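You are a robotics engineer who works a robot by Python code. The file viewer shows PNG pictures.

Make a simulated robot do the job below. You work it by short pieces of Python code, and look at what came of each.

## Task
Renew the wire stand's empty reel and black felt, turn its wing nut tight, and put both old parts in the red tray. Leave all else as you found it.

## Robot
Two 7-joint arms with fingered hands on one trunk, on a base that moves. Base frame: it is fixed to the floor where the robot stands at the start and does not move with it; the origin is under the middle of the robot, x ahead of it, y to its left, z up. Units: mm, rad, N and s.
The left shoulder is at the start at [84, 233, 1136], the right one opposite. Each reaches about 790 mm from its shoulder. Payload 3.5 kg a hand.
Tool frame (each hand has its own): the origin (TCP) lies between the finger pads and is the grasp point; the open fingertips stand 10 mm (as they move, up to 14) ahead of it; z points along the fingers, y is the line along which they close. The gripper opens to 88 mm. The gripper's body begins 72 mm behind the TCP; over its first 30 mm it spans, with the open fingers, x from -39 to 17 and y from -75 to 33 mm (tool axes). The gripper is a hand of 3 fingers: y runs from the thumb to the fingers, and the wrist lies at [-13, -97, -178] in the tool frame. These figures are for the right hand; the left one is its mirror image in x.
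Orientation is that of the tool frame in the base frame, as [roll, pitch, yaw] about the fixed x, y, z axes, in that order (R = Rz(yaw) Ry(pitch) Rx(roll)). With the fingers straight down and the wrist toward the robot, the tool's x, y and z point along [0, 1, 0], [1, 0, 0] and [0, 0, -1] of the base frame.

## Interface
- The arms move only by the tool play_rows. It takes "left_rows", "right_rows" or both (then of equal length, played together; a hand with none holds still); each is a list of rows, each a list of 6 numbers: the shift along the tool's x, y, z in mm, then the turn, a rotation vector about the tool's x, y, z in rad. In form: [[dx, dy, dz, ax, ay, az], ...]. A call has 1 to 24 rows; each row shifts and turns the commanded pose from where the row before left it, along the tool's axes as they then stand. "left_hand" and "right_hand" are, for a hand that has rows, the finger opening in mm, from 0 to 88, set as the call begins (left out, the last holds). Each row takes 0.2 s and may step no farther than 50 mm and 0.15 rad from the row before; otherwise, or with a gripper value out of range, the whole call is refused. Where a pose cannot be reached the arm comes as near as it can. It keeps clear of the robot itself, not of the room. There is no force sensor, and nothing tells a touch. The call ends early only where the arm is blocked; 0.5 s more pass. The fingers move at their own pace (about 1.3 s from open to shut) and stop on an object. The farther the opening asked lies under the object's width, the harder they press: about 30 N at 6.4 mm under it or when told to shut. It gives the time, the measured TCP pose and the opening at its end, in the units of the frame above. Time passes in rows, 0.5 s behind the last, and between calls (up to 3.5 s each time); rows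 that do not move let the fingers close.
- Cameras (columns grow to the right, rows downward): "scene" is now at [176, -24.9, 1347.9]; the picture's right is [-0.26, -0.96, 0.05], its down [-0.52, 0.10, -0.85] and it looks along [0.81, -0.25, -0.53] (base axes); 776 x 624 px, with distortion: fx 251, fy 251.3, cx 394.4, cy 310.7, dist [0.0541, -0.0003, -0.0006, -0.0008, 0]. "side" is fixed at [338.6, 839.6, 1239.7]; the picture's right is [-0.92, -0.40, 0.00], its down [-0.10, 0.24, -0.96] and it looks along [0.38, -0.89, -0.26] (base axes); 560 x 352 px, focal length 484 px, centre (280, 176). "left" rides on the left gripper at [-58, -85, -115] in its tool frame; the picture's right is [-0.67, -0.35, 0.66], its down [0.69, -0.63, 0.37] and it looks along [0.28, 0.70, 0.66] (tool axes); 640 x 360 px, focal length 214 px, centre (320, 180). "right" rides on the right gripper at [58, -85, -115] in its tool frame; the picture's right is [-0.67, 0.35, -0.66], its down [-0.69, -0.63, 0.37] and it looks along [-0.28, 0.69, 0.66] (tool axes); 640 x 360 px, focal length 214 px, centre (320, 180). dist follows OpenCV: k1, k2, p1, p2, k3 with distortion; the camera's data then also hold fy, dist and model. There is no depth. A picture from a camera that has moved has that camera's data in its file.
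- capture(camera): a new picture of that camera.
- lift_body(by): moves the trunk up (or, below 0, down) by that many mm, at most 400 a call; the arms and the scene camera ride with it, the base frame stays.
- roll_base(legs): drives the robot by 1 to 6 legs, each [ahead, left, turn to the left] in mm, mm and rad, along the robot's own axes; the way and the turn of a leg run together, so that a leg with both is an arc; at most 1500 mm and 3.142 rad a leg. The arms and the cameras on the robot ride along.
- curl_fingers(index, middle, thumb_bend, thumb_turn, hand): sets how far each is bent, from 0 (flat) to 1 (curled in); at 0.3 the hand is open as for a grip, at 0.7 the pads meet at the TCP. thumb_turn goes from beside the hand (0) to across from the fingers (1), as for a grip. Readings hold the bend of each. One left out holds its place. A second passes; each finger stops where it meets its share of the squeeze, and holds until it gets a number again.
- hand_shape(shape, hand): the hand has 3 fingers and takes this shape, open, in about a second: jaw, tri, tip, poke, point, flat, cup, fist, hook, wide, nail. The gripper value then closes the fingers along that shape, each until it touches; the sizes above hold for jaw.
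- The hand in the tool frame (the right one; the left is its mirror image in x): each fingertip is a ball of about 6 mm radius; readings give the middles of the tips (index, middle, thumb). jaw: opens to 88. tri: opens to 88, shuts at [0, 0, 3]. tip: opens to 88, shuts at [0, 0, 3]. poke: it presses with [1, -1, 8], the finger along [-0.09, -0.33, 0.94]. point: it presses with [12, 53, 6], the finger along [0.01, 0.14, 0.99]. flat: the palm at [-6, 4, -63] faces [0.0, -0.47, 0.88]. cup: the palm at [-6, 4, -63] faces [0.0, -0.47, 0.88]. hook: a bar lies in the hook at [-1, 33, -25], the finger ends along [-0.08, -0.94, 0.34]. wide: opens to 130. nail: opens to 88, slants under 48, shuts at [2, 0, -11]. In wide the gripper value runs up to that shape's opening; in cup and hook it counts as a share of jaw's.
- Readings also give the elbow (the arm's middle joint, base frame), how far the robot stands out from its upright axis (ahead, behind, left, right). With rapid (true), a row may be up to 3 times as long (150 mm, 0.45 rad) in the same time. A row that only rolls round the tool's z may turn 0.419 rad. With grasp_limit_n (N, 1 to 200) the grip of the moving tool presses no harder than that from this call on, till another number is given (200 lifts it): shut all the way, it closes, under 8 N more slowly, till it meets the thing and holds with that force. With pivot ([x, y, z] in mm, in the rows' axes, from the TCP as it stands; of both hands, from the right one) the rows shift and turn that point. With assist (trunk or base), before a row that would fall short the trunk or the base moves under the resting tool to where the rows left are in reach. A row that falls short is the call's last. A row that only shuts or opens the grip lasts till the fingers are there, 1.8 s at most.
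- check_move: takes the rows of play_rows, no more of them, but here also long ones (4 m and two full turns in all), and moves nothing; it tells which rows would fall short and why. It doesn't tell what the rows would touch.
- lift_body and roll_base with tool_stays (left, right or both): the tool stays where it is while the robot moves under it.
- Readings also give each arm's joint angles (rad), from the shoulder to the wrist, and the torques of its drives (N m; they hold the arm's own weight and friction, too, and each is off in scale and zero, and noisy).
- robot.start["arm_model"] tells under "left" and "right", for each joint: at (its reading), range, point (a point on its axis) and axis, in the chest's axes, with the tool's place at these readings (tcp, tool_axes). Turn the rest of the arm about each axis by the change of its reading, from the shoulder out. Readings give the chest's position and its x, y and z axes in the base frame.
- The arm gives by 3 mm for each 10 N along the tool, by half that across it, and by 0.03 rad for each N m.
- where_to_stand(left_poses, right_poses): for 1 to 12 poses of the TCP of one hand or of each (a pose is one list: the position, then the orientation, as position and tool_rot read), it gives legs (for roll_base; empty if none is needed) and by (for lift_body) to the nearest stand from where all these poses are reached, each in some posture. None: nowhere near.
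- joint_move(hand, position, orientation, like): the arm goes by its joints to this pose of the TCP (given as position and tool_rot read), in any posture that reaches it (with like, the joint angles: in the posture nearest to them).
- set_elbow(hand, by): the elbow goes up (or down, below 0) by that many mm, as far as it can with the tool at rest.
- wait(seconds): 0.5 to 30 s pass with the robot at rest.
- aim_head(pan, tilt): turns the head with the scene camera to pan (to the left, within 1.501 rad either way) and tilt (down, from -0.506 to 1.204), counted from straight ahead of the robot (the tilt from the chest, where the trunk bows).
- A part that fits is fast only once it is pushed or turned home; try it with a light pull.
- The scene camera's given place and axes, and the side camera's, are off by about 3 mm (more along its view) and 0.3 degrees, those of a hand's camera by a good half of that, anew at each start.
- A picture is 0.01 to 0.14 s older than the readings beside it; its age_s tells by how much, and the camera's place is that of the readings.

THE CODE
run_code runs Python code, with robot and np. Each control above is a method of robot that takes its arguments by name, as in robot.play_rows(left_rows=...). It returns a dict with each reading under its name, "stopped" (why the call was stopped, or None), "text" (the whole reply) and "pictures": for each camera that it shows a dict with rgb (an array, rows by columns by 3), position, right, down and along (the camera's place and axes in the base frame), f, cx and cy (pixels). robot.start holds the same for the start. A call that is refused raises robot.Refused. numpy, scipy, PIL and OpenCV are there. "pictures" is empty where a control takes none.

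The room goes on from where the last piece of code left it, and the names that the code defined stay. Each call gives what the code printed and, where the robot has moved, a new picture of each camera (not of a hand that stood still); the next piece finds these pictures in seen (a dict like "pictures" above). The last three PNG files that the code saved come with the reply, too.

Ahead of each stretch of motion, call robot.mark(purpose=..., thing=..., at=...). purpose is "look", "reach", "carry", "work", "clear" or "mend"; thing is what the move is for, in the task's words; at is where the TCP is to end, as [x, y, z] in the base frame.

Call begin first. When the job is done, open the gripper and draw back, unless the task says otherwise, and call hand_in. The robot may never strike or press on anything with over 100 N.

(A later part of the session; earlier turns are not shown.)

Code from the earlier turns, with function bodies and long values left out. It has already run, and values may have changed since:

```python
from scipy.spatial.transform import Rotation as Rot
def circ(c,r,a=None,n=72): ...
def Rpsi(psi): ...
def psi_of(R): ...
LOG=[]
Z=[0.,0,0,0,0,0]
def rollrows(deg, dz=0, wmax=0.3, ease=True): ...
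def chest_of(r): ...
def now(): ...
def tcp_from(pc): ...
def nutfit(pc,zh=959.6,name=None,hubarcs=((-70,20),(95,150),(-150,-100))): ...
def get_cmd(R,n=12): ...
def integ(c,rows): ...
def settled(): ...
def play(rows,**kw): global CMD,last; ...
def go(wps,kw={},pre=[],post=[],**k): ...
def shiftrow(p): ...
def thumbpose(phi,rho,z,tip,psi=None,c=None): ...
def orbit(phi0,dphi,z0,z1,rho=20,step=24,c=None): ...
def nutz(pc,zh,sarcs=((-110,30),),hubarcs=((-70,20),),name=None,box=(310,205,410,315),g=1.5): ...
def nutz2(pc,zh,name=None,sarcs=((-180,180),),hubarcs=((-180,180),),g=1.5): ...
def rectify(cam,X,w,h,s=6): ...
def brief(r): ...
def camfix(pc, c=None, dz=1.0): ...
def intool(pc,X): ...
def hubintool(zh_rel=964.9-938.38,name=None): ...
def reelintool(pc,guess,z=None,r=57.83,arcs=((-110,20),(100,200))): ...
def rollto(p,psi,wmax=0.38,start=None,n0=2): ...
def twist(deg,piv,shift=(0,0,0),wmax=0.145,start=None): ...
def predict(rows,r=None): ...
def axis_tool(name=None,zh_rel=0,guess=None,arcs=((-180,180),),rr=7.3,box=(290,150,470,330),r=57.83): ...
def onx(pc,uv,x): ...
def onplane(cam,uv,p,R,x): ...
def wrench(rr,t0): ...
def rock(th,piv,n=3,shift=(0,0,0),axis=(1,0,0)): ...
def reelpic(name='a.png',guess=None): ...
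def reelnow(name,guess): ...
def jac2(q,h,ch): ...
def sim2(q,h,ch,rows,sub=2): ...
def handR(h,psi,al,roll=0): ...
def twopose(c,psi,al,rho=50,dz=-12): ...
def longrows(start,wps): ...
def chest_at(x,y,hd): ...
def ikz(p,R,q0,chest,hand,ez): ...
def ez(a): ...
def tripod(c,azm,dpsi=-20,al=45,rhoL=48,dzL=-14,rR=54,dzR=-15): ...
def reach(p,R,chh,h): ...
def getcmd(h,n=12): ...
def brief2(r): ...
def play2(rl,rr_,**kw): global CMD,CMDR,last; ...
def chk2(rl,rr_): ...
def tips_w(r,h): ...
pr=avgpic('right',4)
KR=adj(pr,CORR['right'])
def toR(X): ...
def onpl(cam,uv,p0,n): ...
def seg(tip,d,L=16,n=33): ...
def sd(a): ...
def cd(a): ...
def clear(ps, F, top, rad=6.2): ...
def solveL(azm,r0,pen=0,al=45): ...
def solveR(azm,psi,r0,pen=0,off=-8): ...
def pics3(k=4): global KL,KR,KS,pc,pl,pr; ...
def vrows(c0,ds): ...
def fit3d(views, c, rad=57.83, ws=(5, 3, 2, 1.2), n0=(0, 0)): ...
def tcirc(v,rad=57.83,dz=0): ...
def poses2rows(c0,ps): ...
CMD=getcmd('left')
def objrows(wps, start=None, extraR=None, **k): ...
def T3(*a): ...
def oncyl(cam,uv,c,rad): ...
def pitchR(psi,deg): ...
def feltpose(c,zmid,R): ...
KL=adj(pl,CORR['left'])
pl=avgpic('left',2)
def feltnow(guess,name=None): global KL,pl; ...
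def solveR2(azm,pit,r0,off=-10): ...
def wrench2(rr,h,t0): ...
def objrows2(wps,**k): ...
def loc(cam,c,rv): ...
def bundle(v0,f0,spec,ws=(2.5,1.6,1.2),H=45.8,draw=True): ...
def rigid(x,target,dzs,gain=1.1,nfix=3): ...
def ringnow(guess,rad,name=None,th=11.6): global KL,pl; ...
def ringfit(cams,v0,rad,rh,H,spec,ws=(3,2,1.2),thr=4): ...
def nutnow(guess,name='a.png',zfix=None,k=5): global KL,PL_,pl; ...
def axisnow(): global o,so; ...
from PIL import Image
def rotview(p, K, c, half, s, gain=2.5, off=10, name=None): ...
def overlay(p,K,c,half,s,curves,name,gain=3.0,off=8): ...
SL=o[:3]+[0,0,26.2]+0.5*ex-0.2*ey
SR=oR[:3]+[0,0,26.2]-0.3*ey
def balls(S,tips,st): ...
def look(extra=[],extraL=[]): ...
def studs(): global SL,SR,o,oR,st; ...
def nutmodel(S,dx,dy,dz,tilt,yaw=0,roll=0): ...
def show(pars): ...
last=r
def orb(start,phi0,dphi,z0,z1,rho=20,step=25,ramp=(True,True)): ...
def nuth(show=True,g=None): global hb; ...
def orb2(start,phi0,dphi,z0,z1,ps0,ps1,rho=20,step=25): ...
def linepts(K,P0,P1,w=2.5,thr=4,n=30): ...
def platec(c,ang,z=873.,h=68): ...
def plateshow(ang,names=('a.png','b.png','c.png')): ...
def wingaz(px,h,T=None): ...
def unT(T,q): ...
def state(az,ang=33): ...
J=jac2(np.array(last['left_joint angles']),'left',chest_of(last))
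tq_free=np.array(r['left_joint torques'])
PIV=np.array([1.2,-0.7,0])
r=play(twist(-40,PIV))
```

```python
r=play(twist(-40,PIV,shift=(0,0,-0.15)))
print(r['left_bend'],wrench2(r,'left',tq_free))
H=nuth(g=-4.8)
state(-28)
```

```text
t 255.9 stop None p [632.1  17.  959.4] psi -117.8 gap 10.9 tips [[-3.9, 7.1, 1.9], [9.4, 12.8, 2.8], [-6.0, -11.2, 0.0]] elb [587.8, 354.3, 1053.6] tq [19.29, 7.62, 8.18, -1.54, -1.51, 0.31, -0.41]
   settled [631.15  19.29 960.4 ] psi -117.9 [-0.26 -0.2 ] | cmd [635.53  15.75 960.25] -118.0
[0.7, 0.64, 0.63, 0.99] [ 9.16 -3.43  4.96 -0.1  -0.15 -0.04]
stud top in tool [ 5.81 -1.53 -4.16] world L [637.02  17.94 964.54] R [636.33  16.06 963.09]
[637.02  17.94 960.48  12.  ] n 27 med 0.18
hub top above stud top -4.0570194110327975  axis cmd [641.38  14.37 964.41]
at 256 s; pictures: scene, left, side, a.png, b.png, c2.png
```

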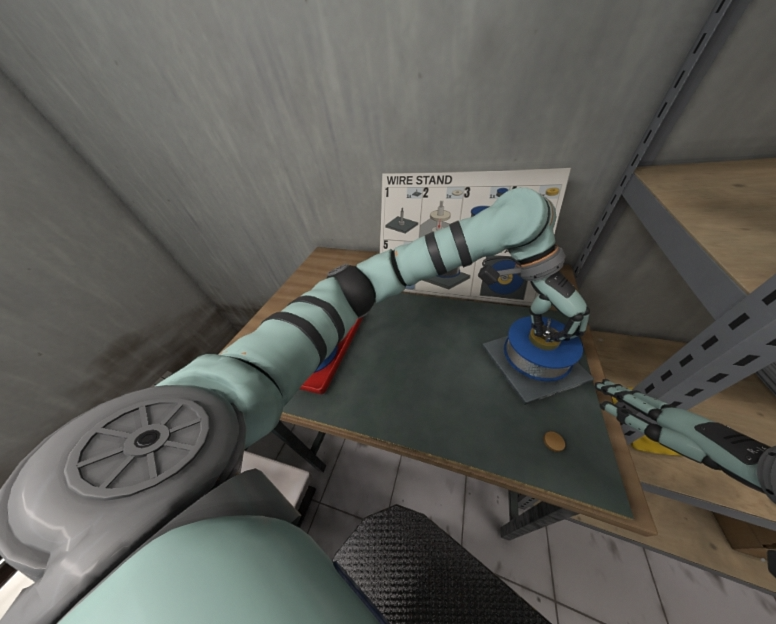

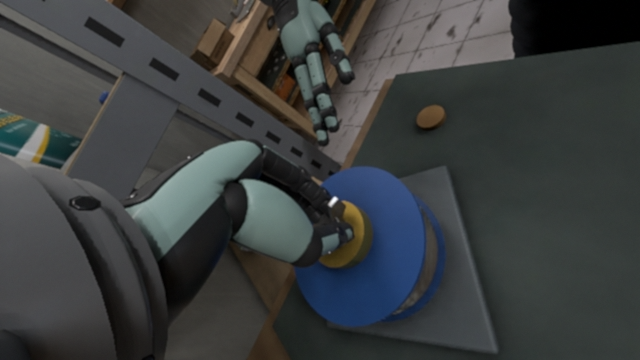

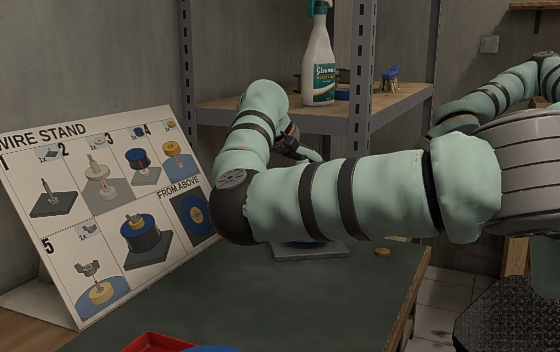

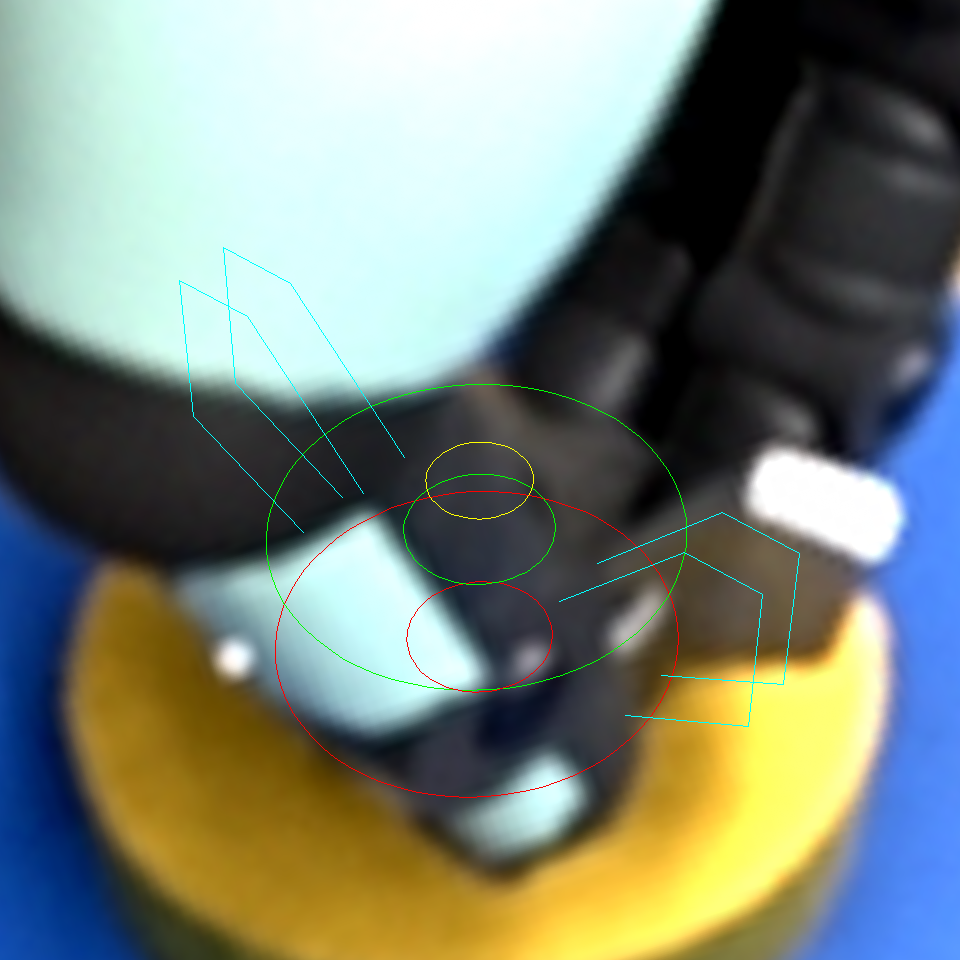

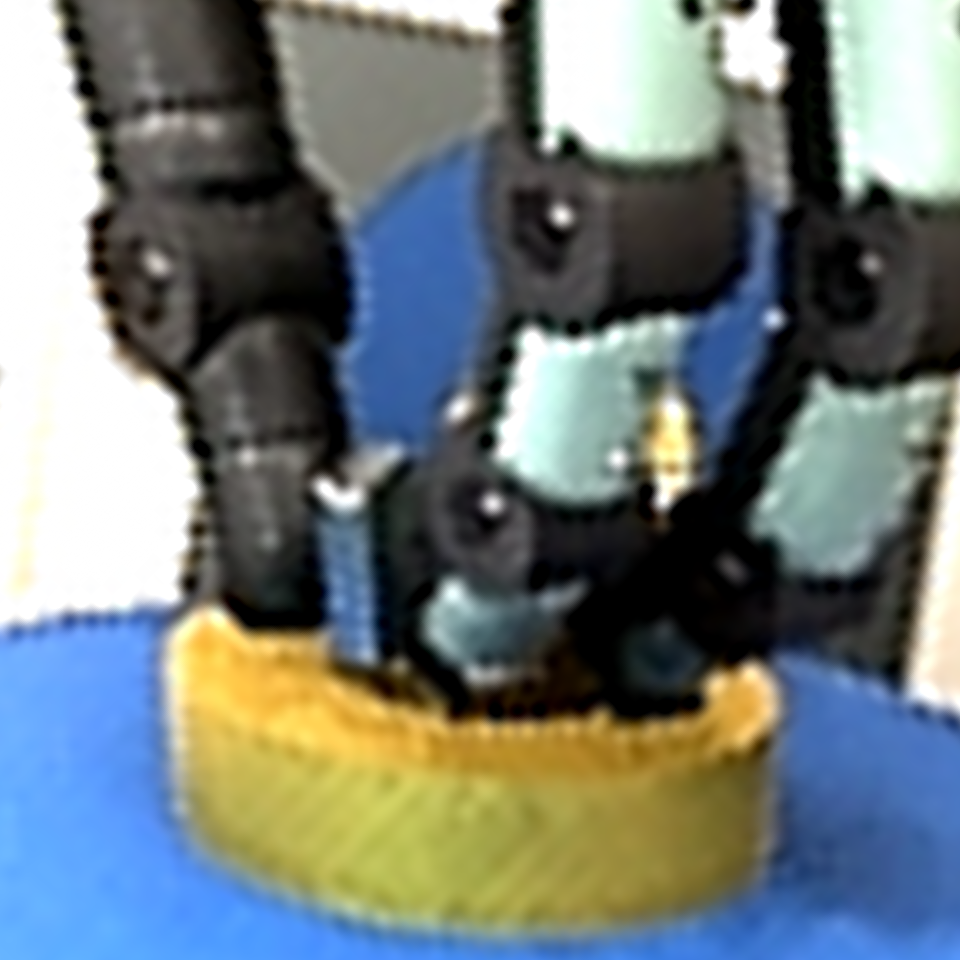

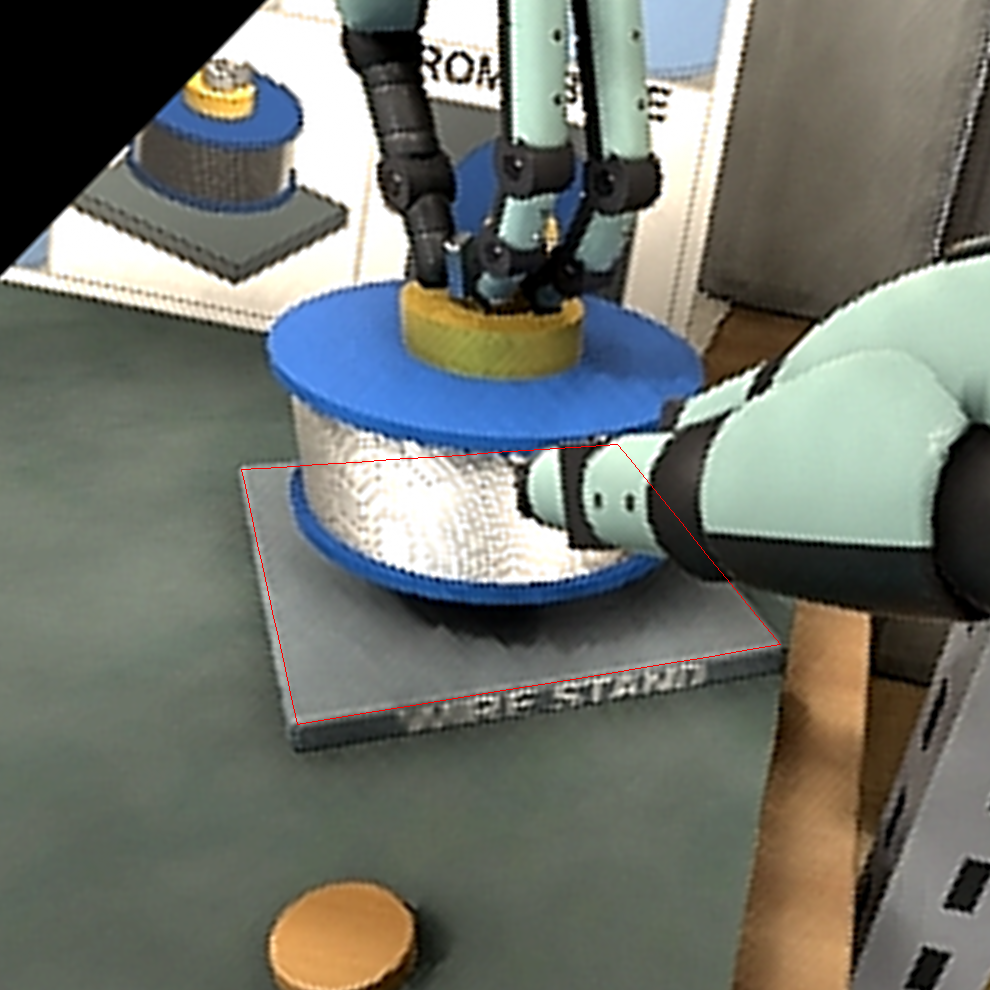

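```python
AXC=np.array([637.2,15.9]); ZH=959.4   # axis and hub top in cmd coordinates
PV=np.array([2.0,30.0,0])
R7=Rpsi(7)
ph=np.r_[AXC,ZH+24]-R7@PV
print(ph)
c0=CMD;ps0=psi_of(c0[1])
wp=[(c0[0]+[0,0,4],Rpsi(ps0+4)),(c0[0]+[0,0,13],Rpsi(ps0+12)),(c0[0]+[0,0,22],Rpsi(ps0+20)),(np.r_[(c0[0][:2]+ph[:2])/2,ph[2]],Rpsi(ps0+28)),(ph,Rpsi(ps0+36))]
rows=[Z]+poses2rows(c0,wp)
rows+=rollrows(7-(ps0+36),wmax=0.36)
print(len(rows),robot.check_move(left_rows=rows)['text'][:300]);predict(rows)
c1=integ(CMD,rows);print(c1[0],psi_of(c1[1]))
r2=[[0,0,8,0,0,0]]*2+twist(-90,PV,start=(c1[0]-[0,0,16],c1[1]),wmax=0.14)
print(robot.check_move(left_rows=(rows+r2)[:24])['text'][:300]);predict(rows+r2);
```

```text
[607.67  10.26 983.4 ]
12 every row is in reach
left fingertips at the last pose, as now bent (base frame): [[616.0, 7.0, 981.0], [620.0, 21.0, 980.0], [598.0, 4.0, 982.0]]
elbow z [1055. 1056. 1061. 1068. 1072. 1078. 1084. 1102. 1124. 1151. 1182. 1199.] end [ 581.  291. 1199.] 
 q end [ 1.89  0.57 -1.41  1.8   1.94 -2.16  2.81] min margin [1.08 0.97 1.16 0.54 0.68 0.7  0.19]
[607.67  10.26 983.4 ] 7.000000000000024
every row is in reach
left fingertips at the last pose, as now bent (base frame): [[622.0, 34.0, 965.0], [637.0, 34.0, 964.0], [614.0, 50.0, 966.0]]
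elbow z [1055. 1056. 1061. 1068. 1072. 1078. 1084. 1102. 1124. 1151. 1182. 1199. 1193. 1188. 1181. 1167. 1153. 1140. 1127. 1116. 1107. 1099. 1092. 1087. 1082. 1078.
 1076.] end [ 587.  422. 1076.] 
 q end [ 1.32  0.83 -0.86  1.84  1.79 -1.41  0.48] min margin [1.08 0.96 1.14 0.48 0.68 0.7  0.19]
at 256 s; pictures: scene, side
```

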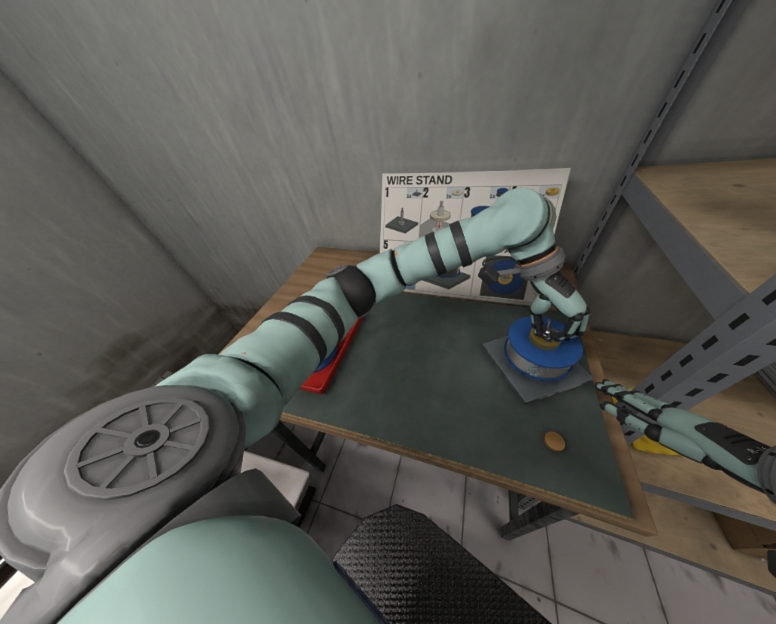

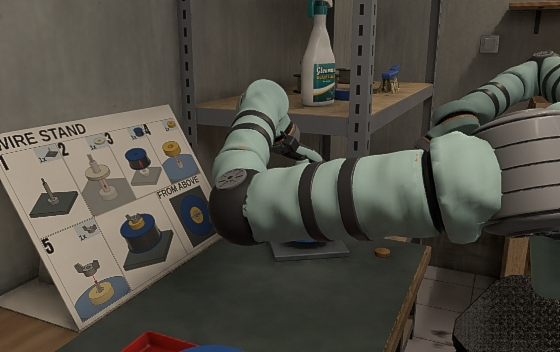

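```python
robot.mark(purpose='reach',thing='wing nut: a fingertip behind each wing',at=[float(x) for x in ph-[0,0,16]])
r=play(rows,left_hand=84)
r=robot.curl_fingers(index=0.645,hand='left');last=r;LOG.append({k:v for k,v in r.items() if k!='pictures'})
print(r['stopped'],r['left_bend'],r['left_fingertips'],r['left_finger_gap'],r['left_position'])
tq_free=np.array(r['left_joint torques'])
H=nuth(g=-4.8)
plateshow(33,('d.png','c.png','e.png'))
tw=tips_w(r,'left');print(tw)
overlay(pl,KL,SL,60,8,nutmodel(SL,0,0,H-9.6,0,-8.6-28)+[(circ(SL,3),'yellow')],'a.png',gain=3,off=15)
overlay(pr,KR,SR+[0,0,10],45,11,nutmodel(SR,0,0,H-9.6,0,-8.6-28),'b.png')
Image.open('e.png').save('c2.png')
```

```text
t 260.4 stop None p [610.4   9.8 983.7] psi 7.1 gap 80.8 tips [[-4.6, 47.7, 3.1], [9.9, 47.7, 2.6], [0.0, -47.6, 1.9]] elb [582.9, 289.0, 1197.2] tq [15.03, 4.53, 6.19, -1.59, -0.23, -0.43, -0.02]
   settled [608.89   9.86 982.81] psi 7.1 [-0.05 -0.11] | cmd [607.67  10.26 983.4 ] 7.0
None [0.63, 0.32, 0.34, 0.97] [[-5.6, 12.8, 4.4], [9.9, 47.7, 2.6], [0.0, -47.6, 1.9]] 46.7 [608.5, 10.9, 983.1]
stud top in tool [ 2.08 30.23 19.09] world L [637.8   15.75 963.91] R [637.06  17.09 964.48]
[637.8   15.75 958.54  12.35] n 36 med 0.24
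hub top above stud top -5.365883069354709  axis cmd [637.41  16.01 964.31]
[[621.87   6.87 978.67]
 [654.66  26.45 980.38]
 [561.24   5.19 981.32]]
at 261 s; pictures: scene, left, side, a.png, b.png, c2.png
```

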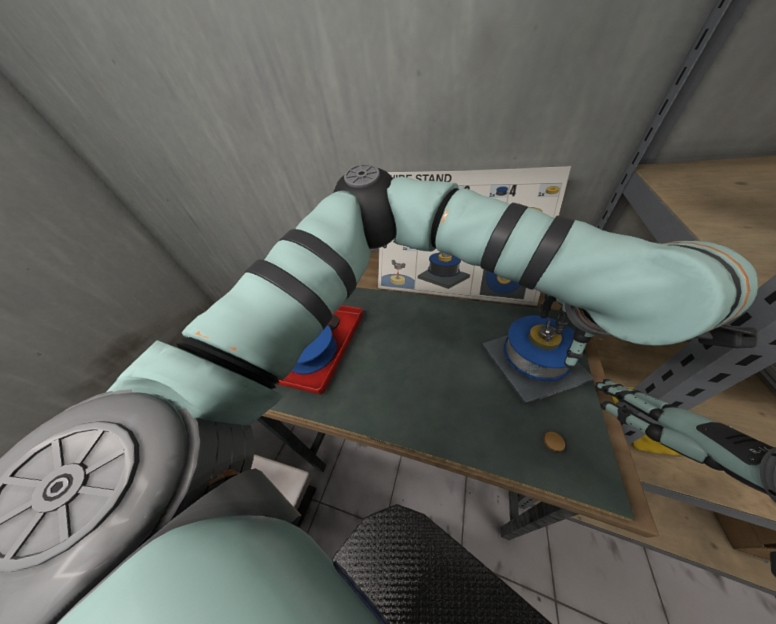

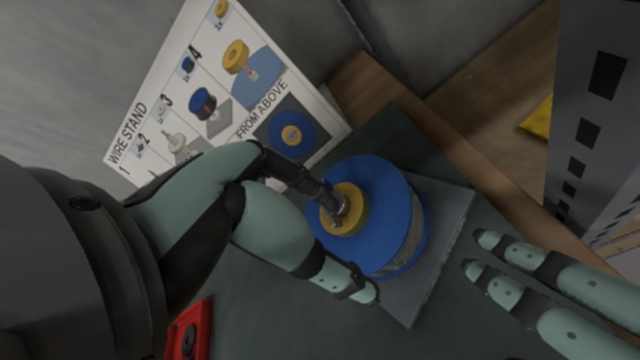

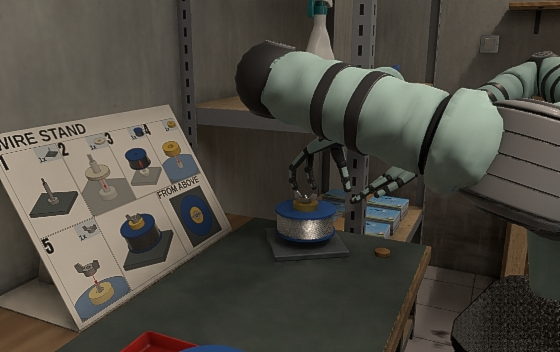

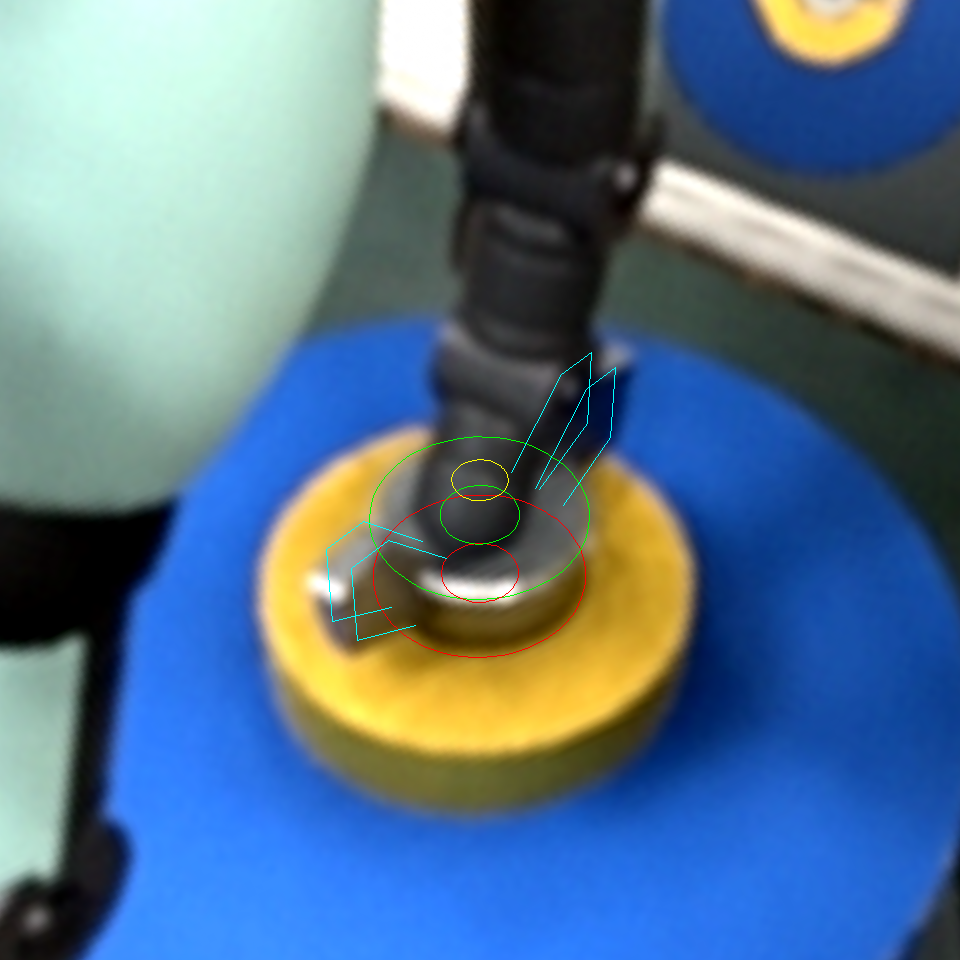

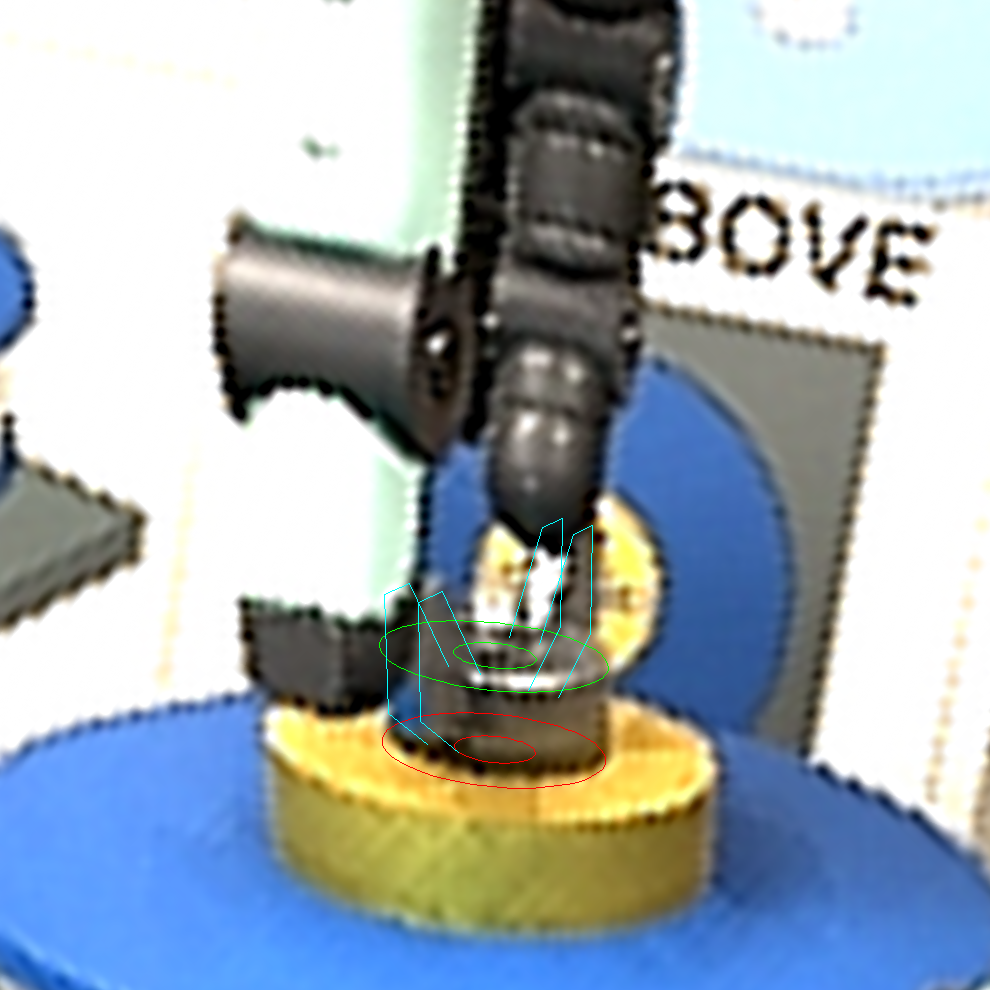

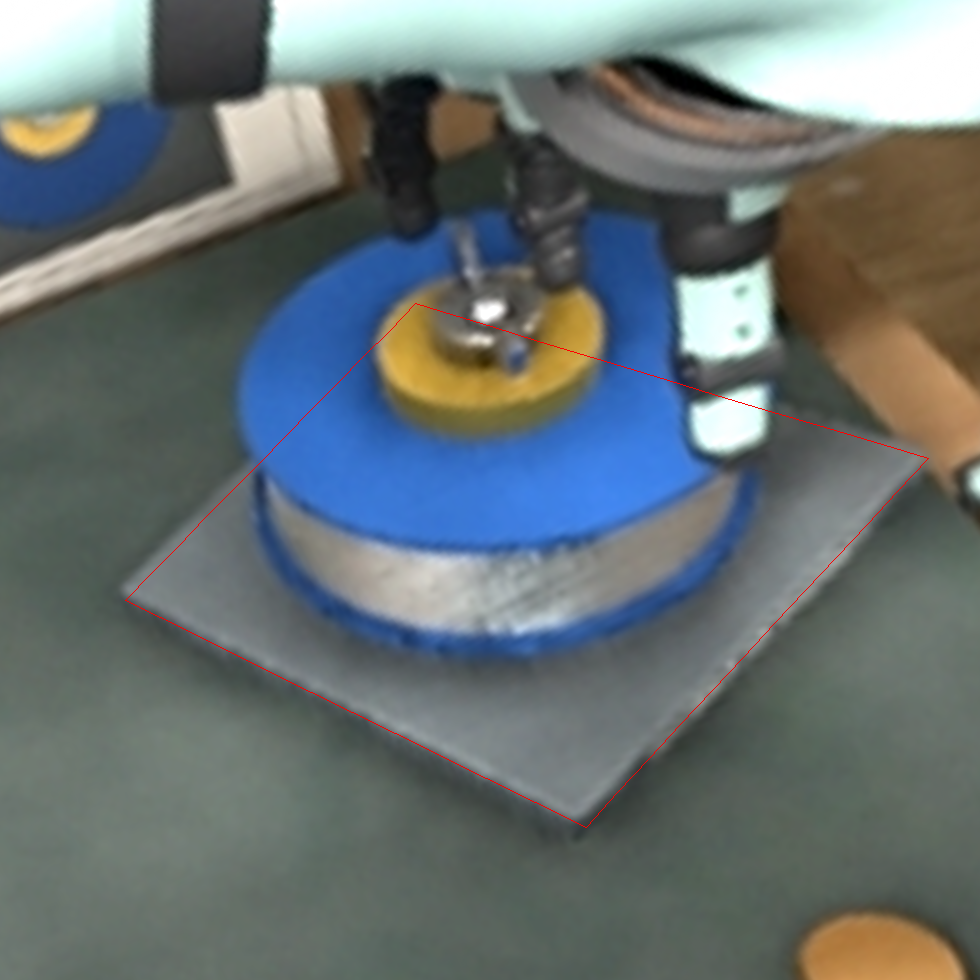

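```python
PV=np.array([2.1,30.9,0])
rows=[[0,-0.3,5,0,0,0],[0,-0.4,7,0,0,0],[0,0,4,0,0,0]]
rows+=twist(-41,PV,start=integ(CMD,rows),wmax=0.11)
robot.mark(purpose='work',thing='wing nut: turn it tight by its wings',at=[float(x) for x in integ(CMD,rows)[0]])
r=play(rows)
print(r['left_bend'],wrench2(r,'left',tq_free))
def state2(az,ang=33):
    pics3(6);studs()
    plateshow(ang,('d.png','c.png','e.png'))
    overlay(pl,KL,SL,60,8,nutmodel(SL,0,0,-14.3,0,az-28)+[(circ(SL,3),'yellow')],'a.png',gain=3,off=15)
    overlay(pr,KR,SR,45,11,nutmodel(SR,0,0,-14.3,0,az-28),'b.png')
    Image.open('e.png').save('c2.png')
state2(-20)
```

```text
t 264.1 stop None p [610.6  30.5 967.5] psi -34.0 gap 45.4 tips [[-3.7, 11.9, 3.7], [12.5, 47.7, 4.1], [0.0, -47.6, 1.9]] elb [598.6, 376.4, 1116.7] tq [12.35, 6.65, 5.12, -0.66, 0.04, -0.98, -0.26]
   settled [610.79  30.52 966.1 ] psi -34.0 [ 0.22 -0.23] | cmd [610.59  31.56 967.4 ] -34.0
[0.64, 0.32, 0.34, 0.97] [-1.61  8.43 -2.1  -0.67 -0.4  -0.27]
stud top in tool [ 3.45 27.67  0.18] world L [635.65  17.89 966.07] R [637.52  17.4  964.34]
at 264 s; pictures: scene, left, side, a.png, b.png, c2.png
```

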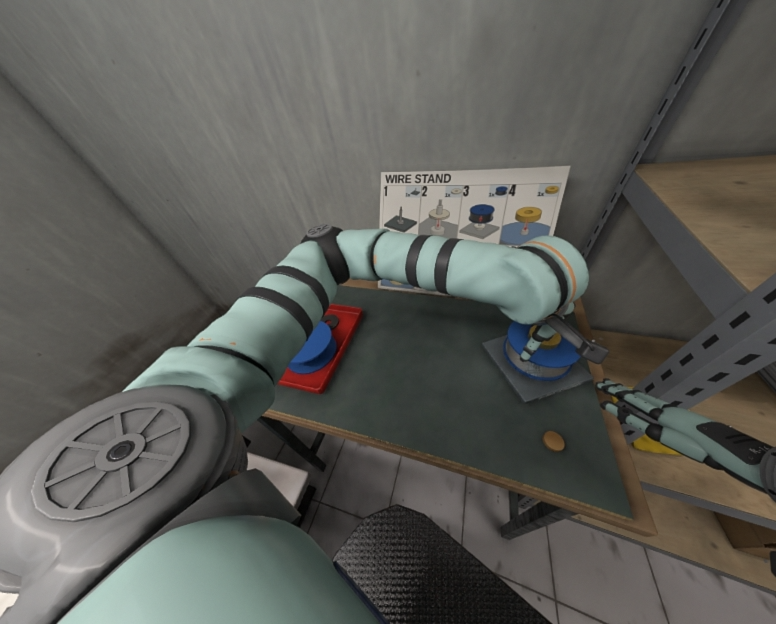

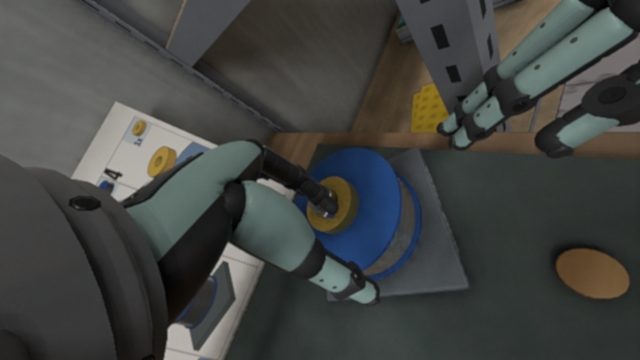

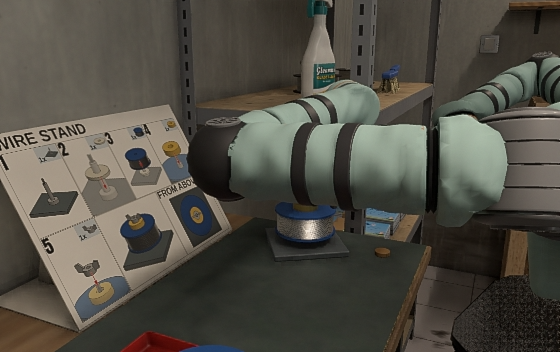

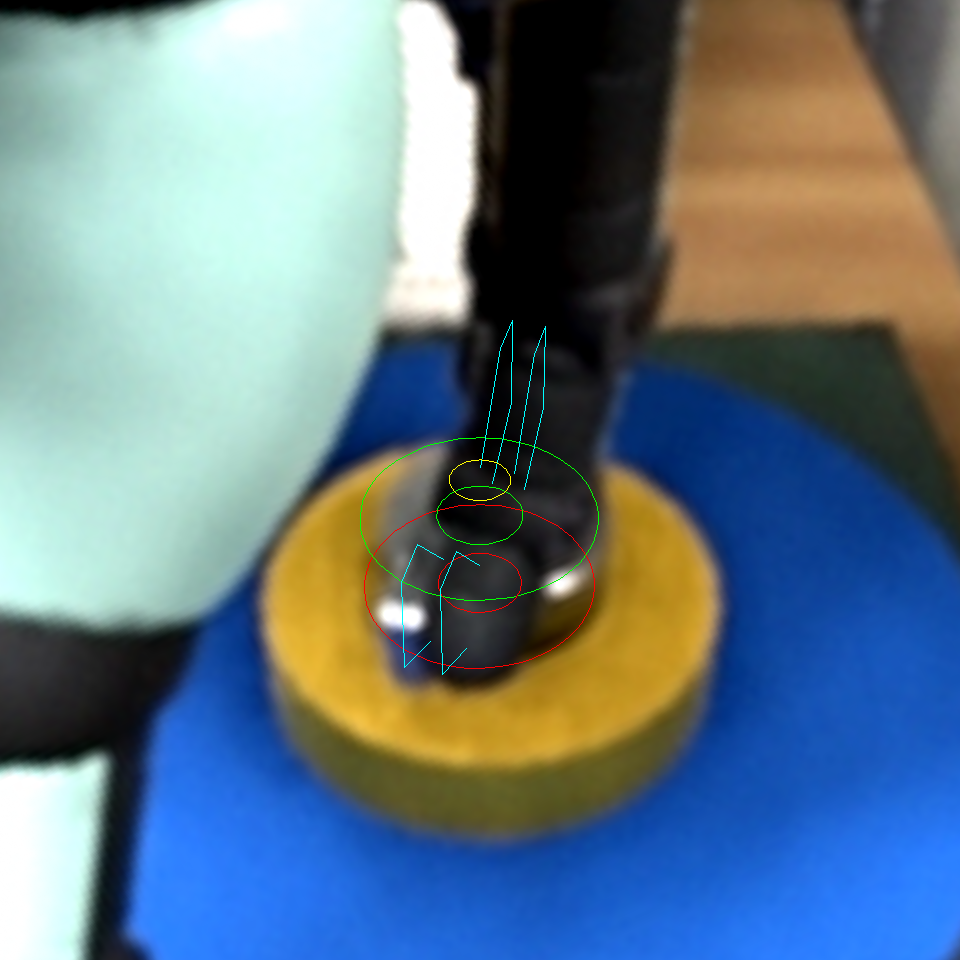

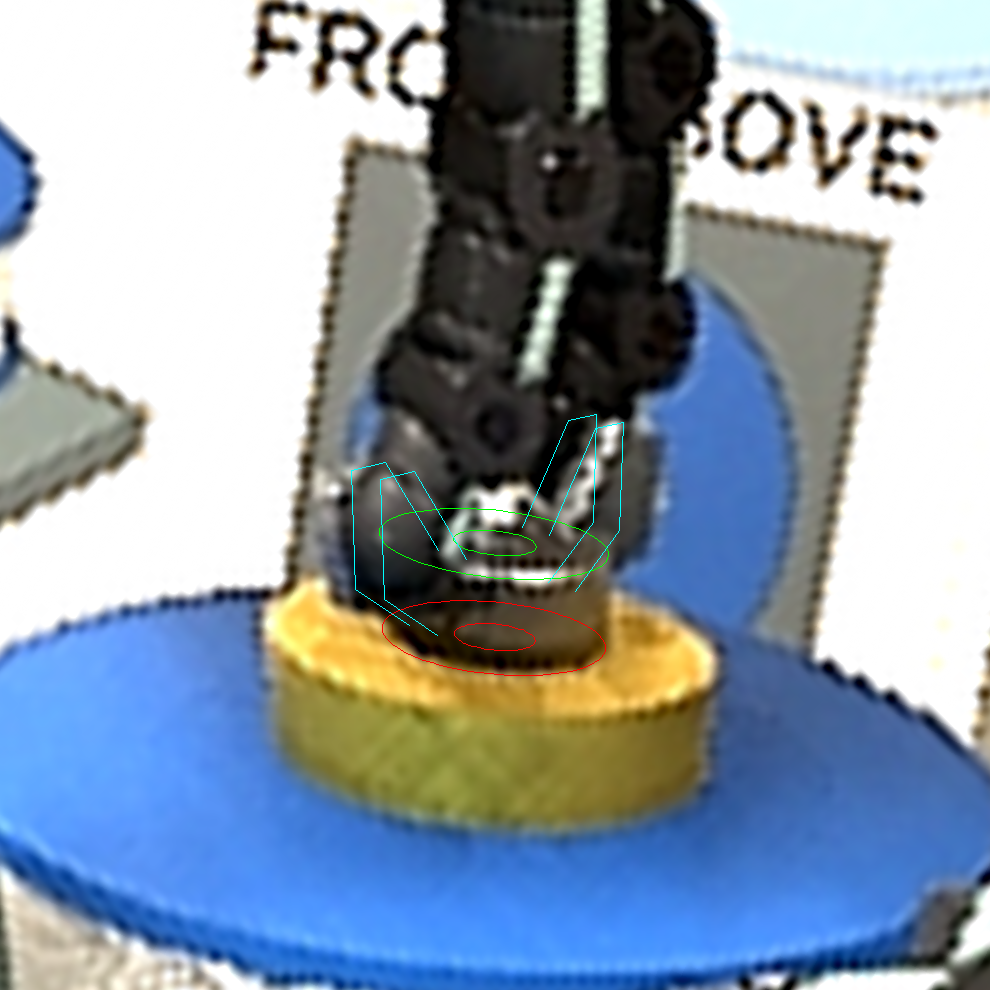

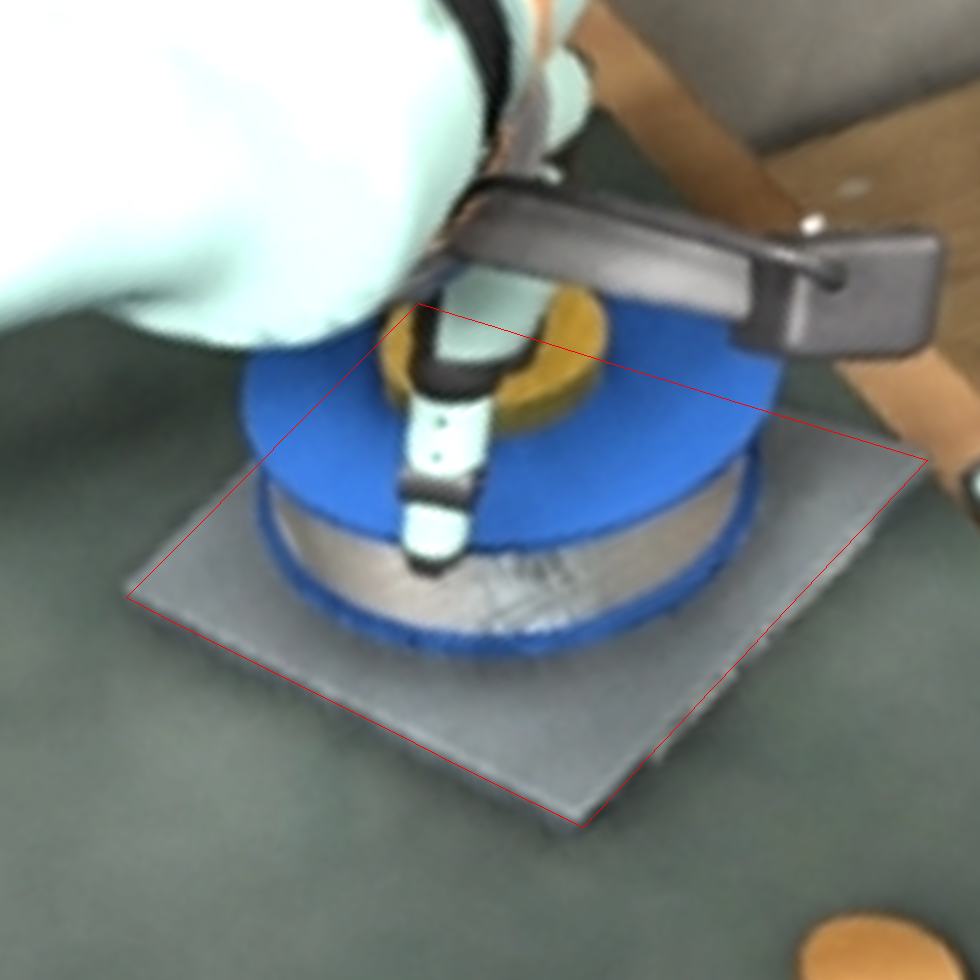

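```python
rows=twist(-25,PV,wmax=0.11)
robot.mark(purpose='work',thing='wing nut: turn it tight by its wings',at=[float(x) for x in integ(CMD,rows)[0]])
r=play(rows)
def taxis(r):
    w=wrench2(r,'left',tq_free);d=(np.array(r['left_position'])[:2]-AXC)/1000
    print('F tool',CMD[1].T@w[:3],'Tz about axis',w[5]+d[0]*w[1]-d[1]*w[0],r['left_bend'])
taxis(r)
state2(-45)
```

```text
t 265.6 stop None p [619.4  42.9 967.6] psi -58.8 gap 46.9 tips [[-7.9, 13.8, 2.7], [12.5, 47.7, 4.1], [0.0, -47.6, 1.9]] elb [591.2, 414.2, 1089.6] tq [13.69, 6.45, 6.53, -1.11, -0.7, -0.44, -0.18]
   settled [620.17  42.5  967.05] psi -58.8 [-0.16 -0.28] | cmd [619.67  41.43 967.4 ] -59.0
F tool [ 2.36 -3.84  1.07] Tz about axis -0.30195068500845157 [0.63, 0.32, 0.34, 0.97]
stud top in tool [ 2.3  28.89  0.92] world L [637.12  18.99 966.2 ] R [638.17  16.98 963.28]
at 266 s; pictures: scene, left, side, a.png, b.png, c2.png
```

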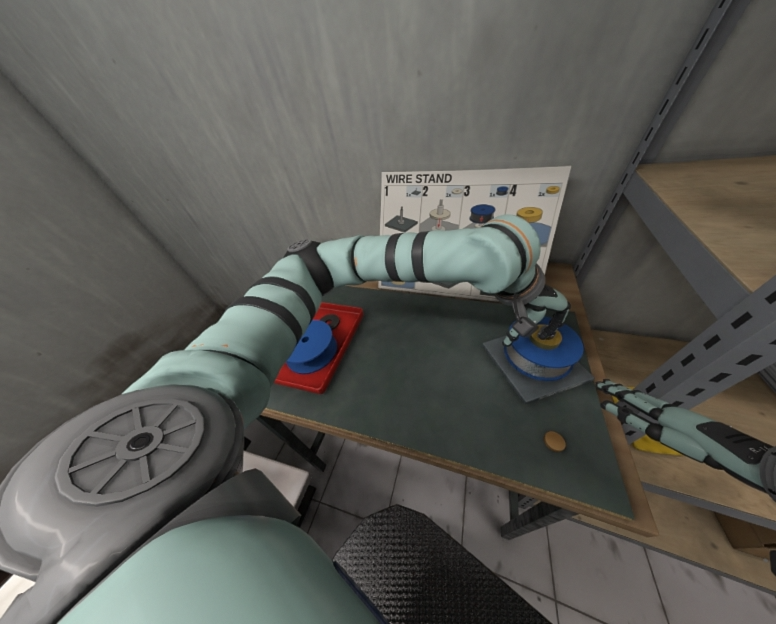

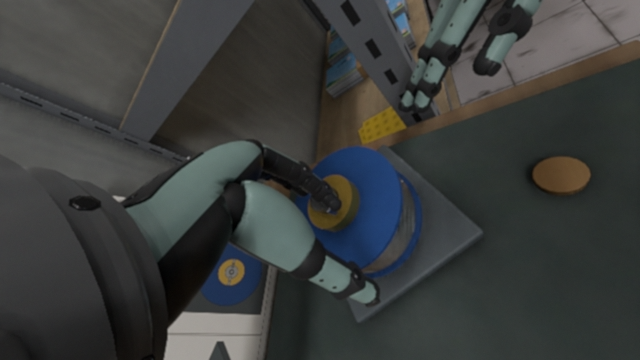

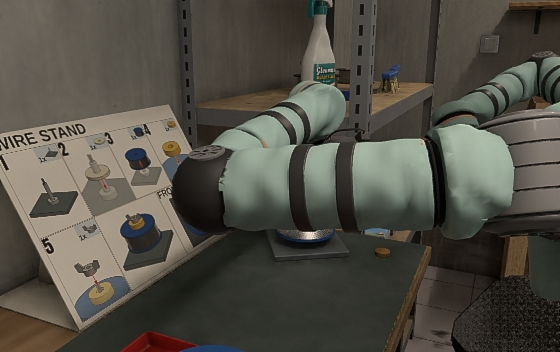

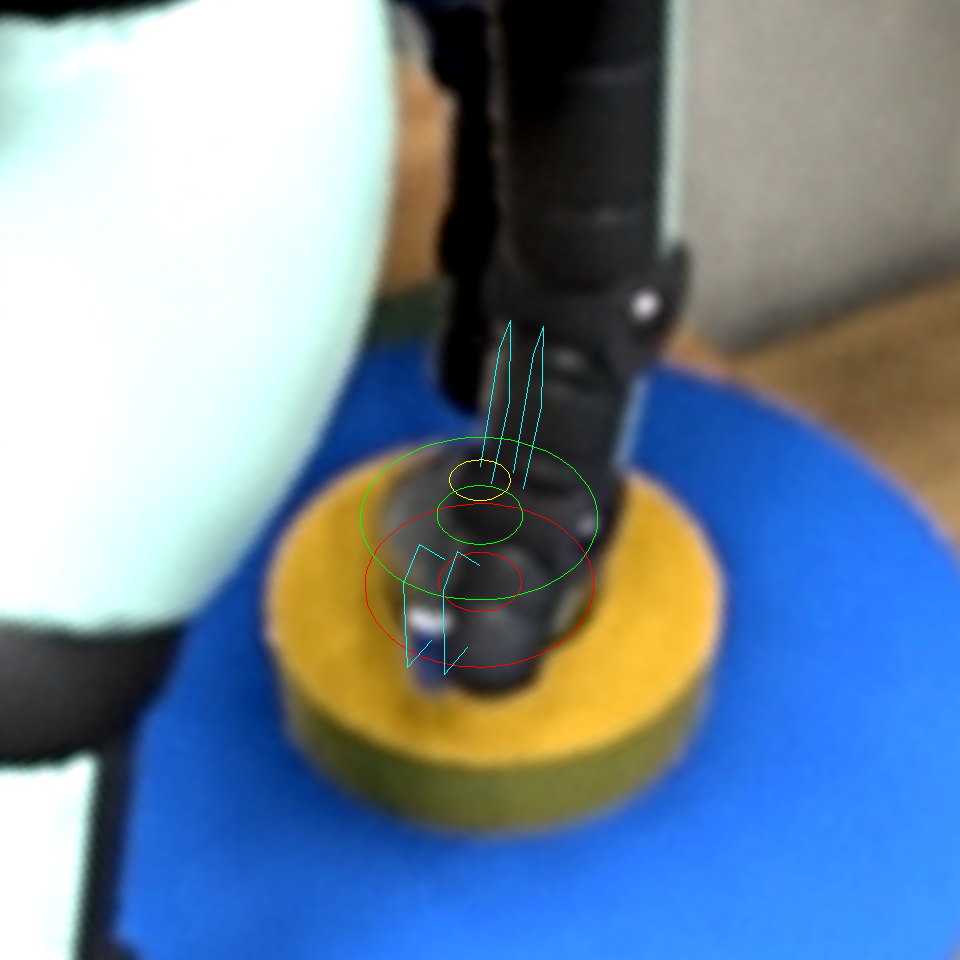

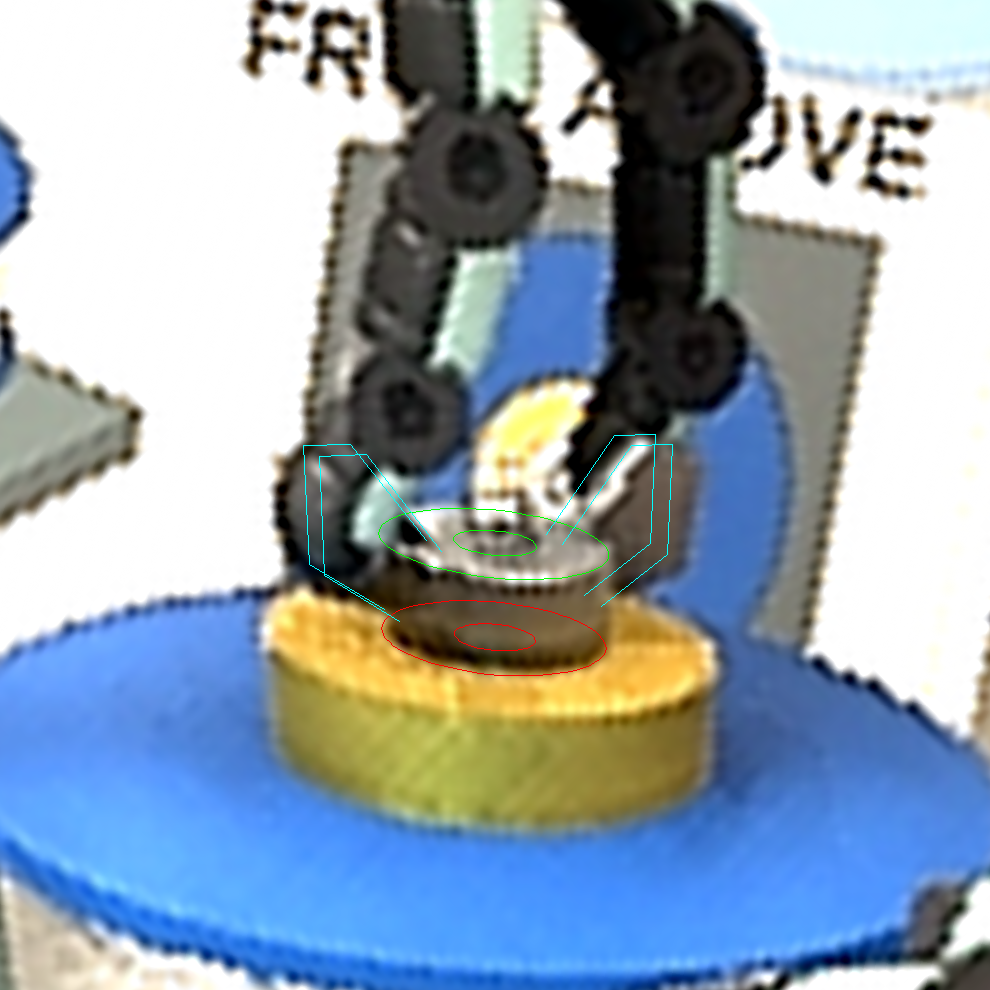

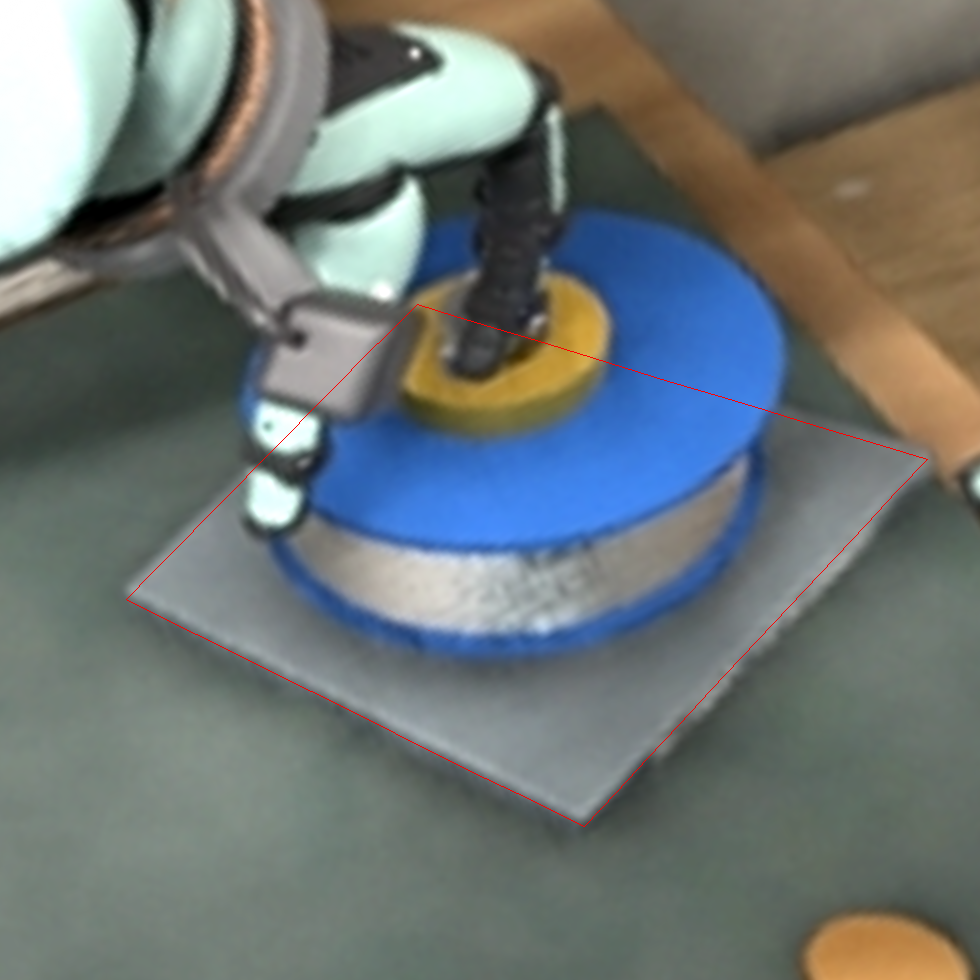

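```python
rows=twist(-25,PV,wmax=0.11)
robot.mark(purpose='work',thing='wing nut: turn it tight by its wings',at=[float(x) for x in integ(CMD,rows)[0]])
print(robot.check_move(left_rows=rows)['text'][:60])
r=play(rows)
taxis(r)
state2(-60)
```

```text
every row is in reach
left fingertips at the last pose, as n
t 267.1 stop None p [631.7  48.8 967.3] psi -83.5 gap 52.8 tips [[-7.4, 18.8, 3.1], [16.7, 46.1, 3.1], [0.0, -47.6, 1.9]] elb [591.8, 423.8, 1076.8] tq [15.17, 6.78, 6.78, -1.71, -1.31, -0.34, -0.43]
   settled [629.96  48.97 967.11] psi -83.6 [-0.12 -0.25] | cmd [632.07  46.53 967.4 ] -84.0
F tool [ 2.17 -1.19  0.64] Tz about axis -0.08394616945806949 [0.58, 0.33, 0.34, 0.97]
stud top in tool [ 2.44 34.    5.9 ] world L [636.17  15.43 961.34] R [635.5   15.61 964.41]
at 267 s; pictures: scene, left, side, a.png, b.png, c2.png
```

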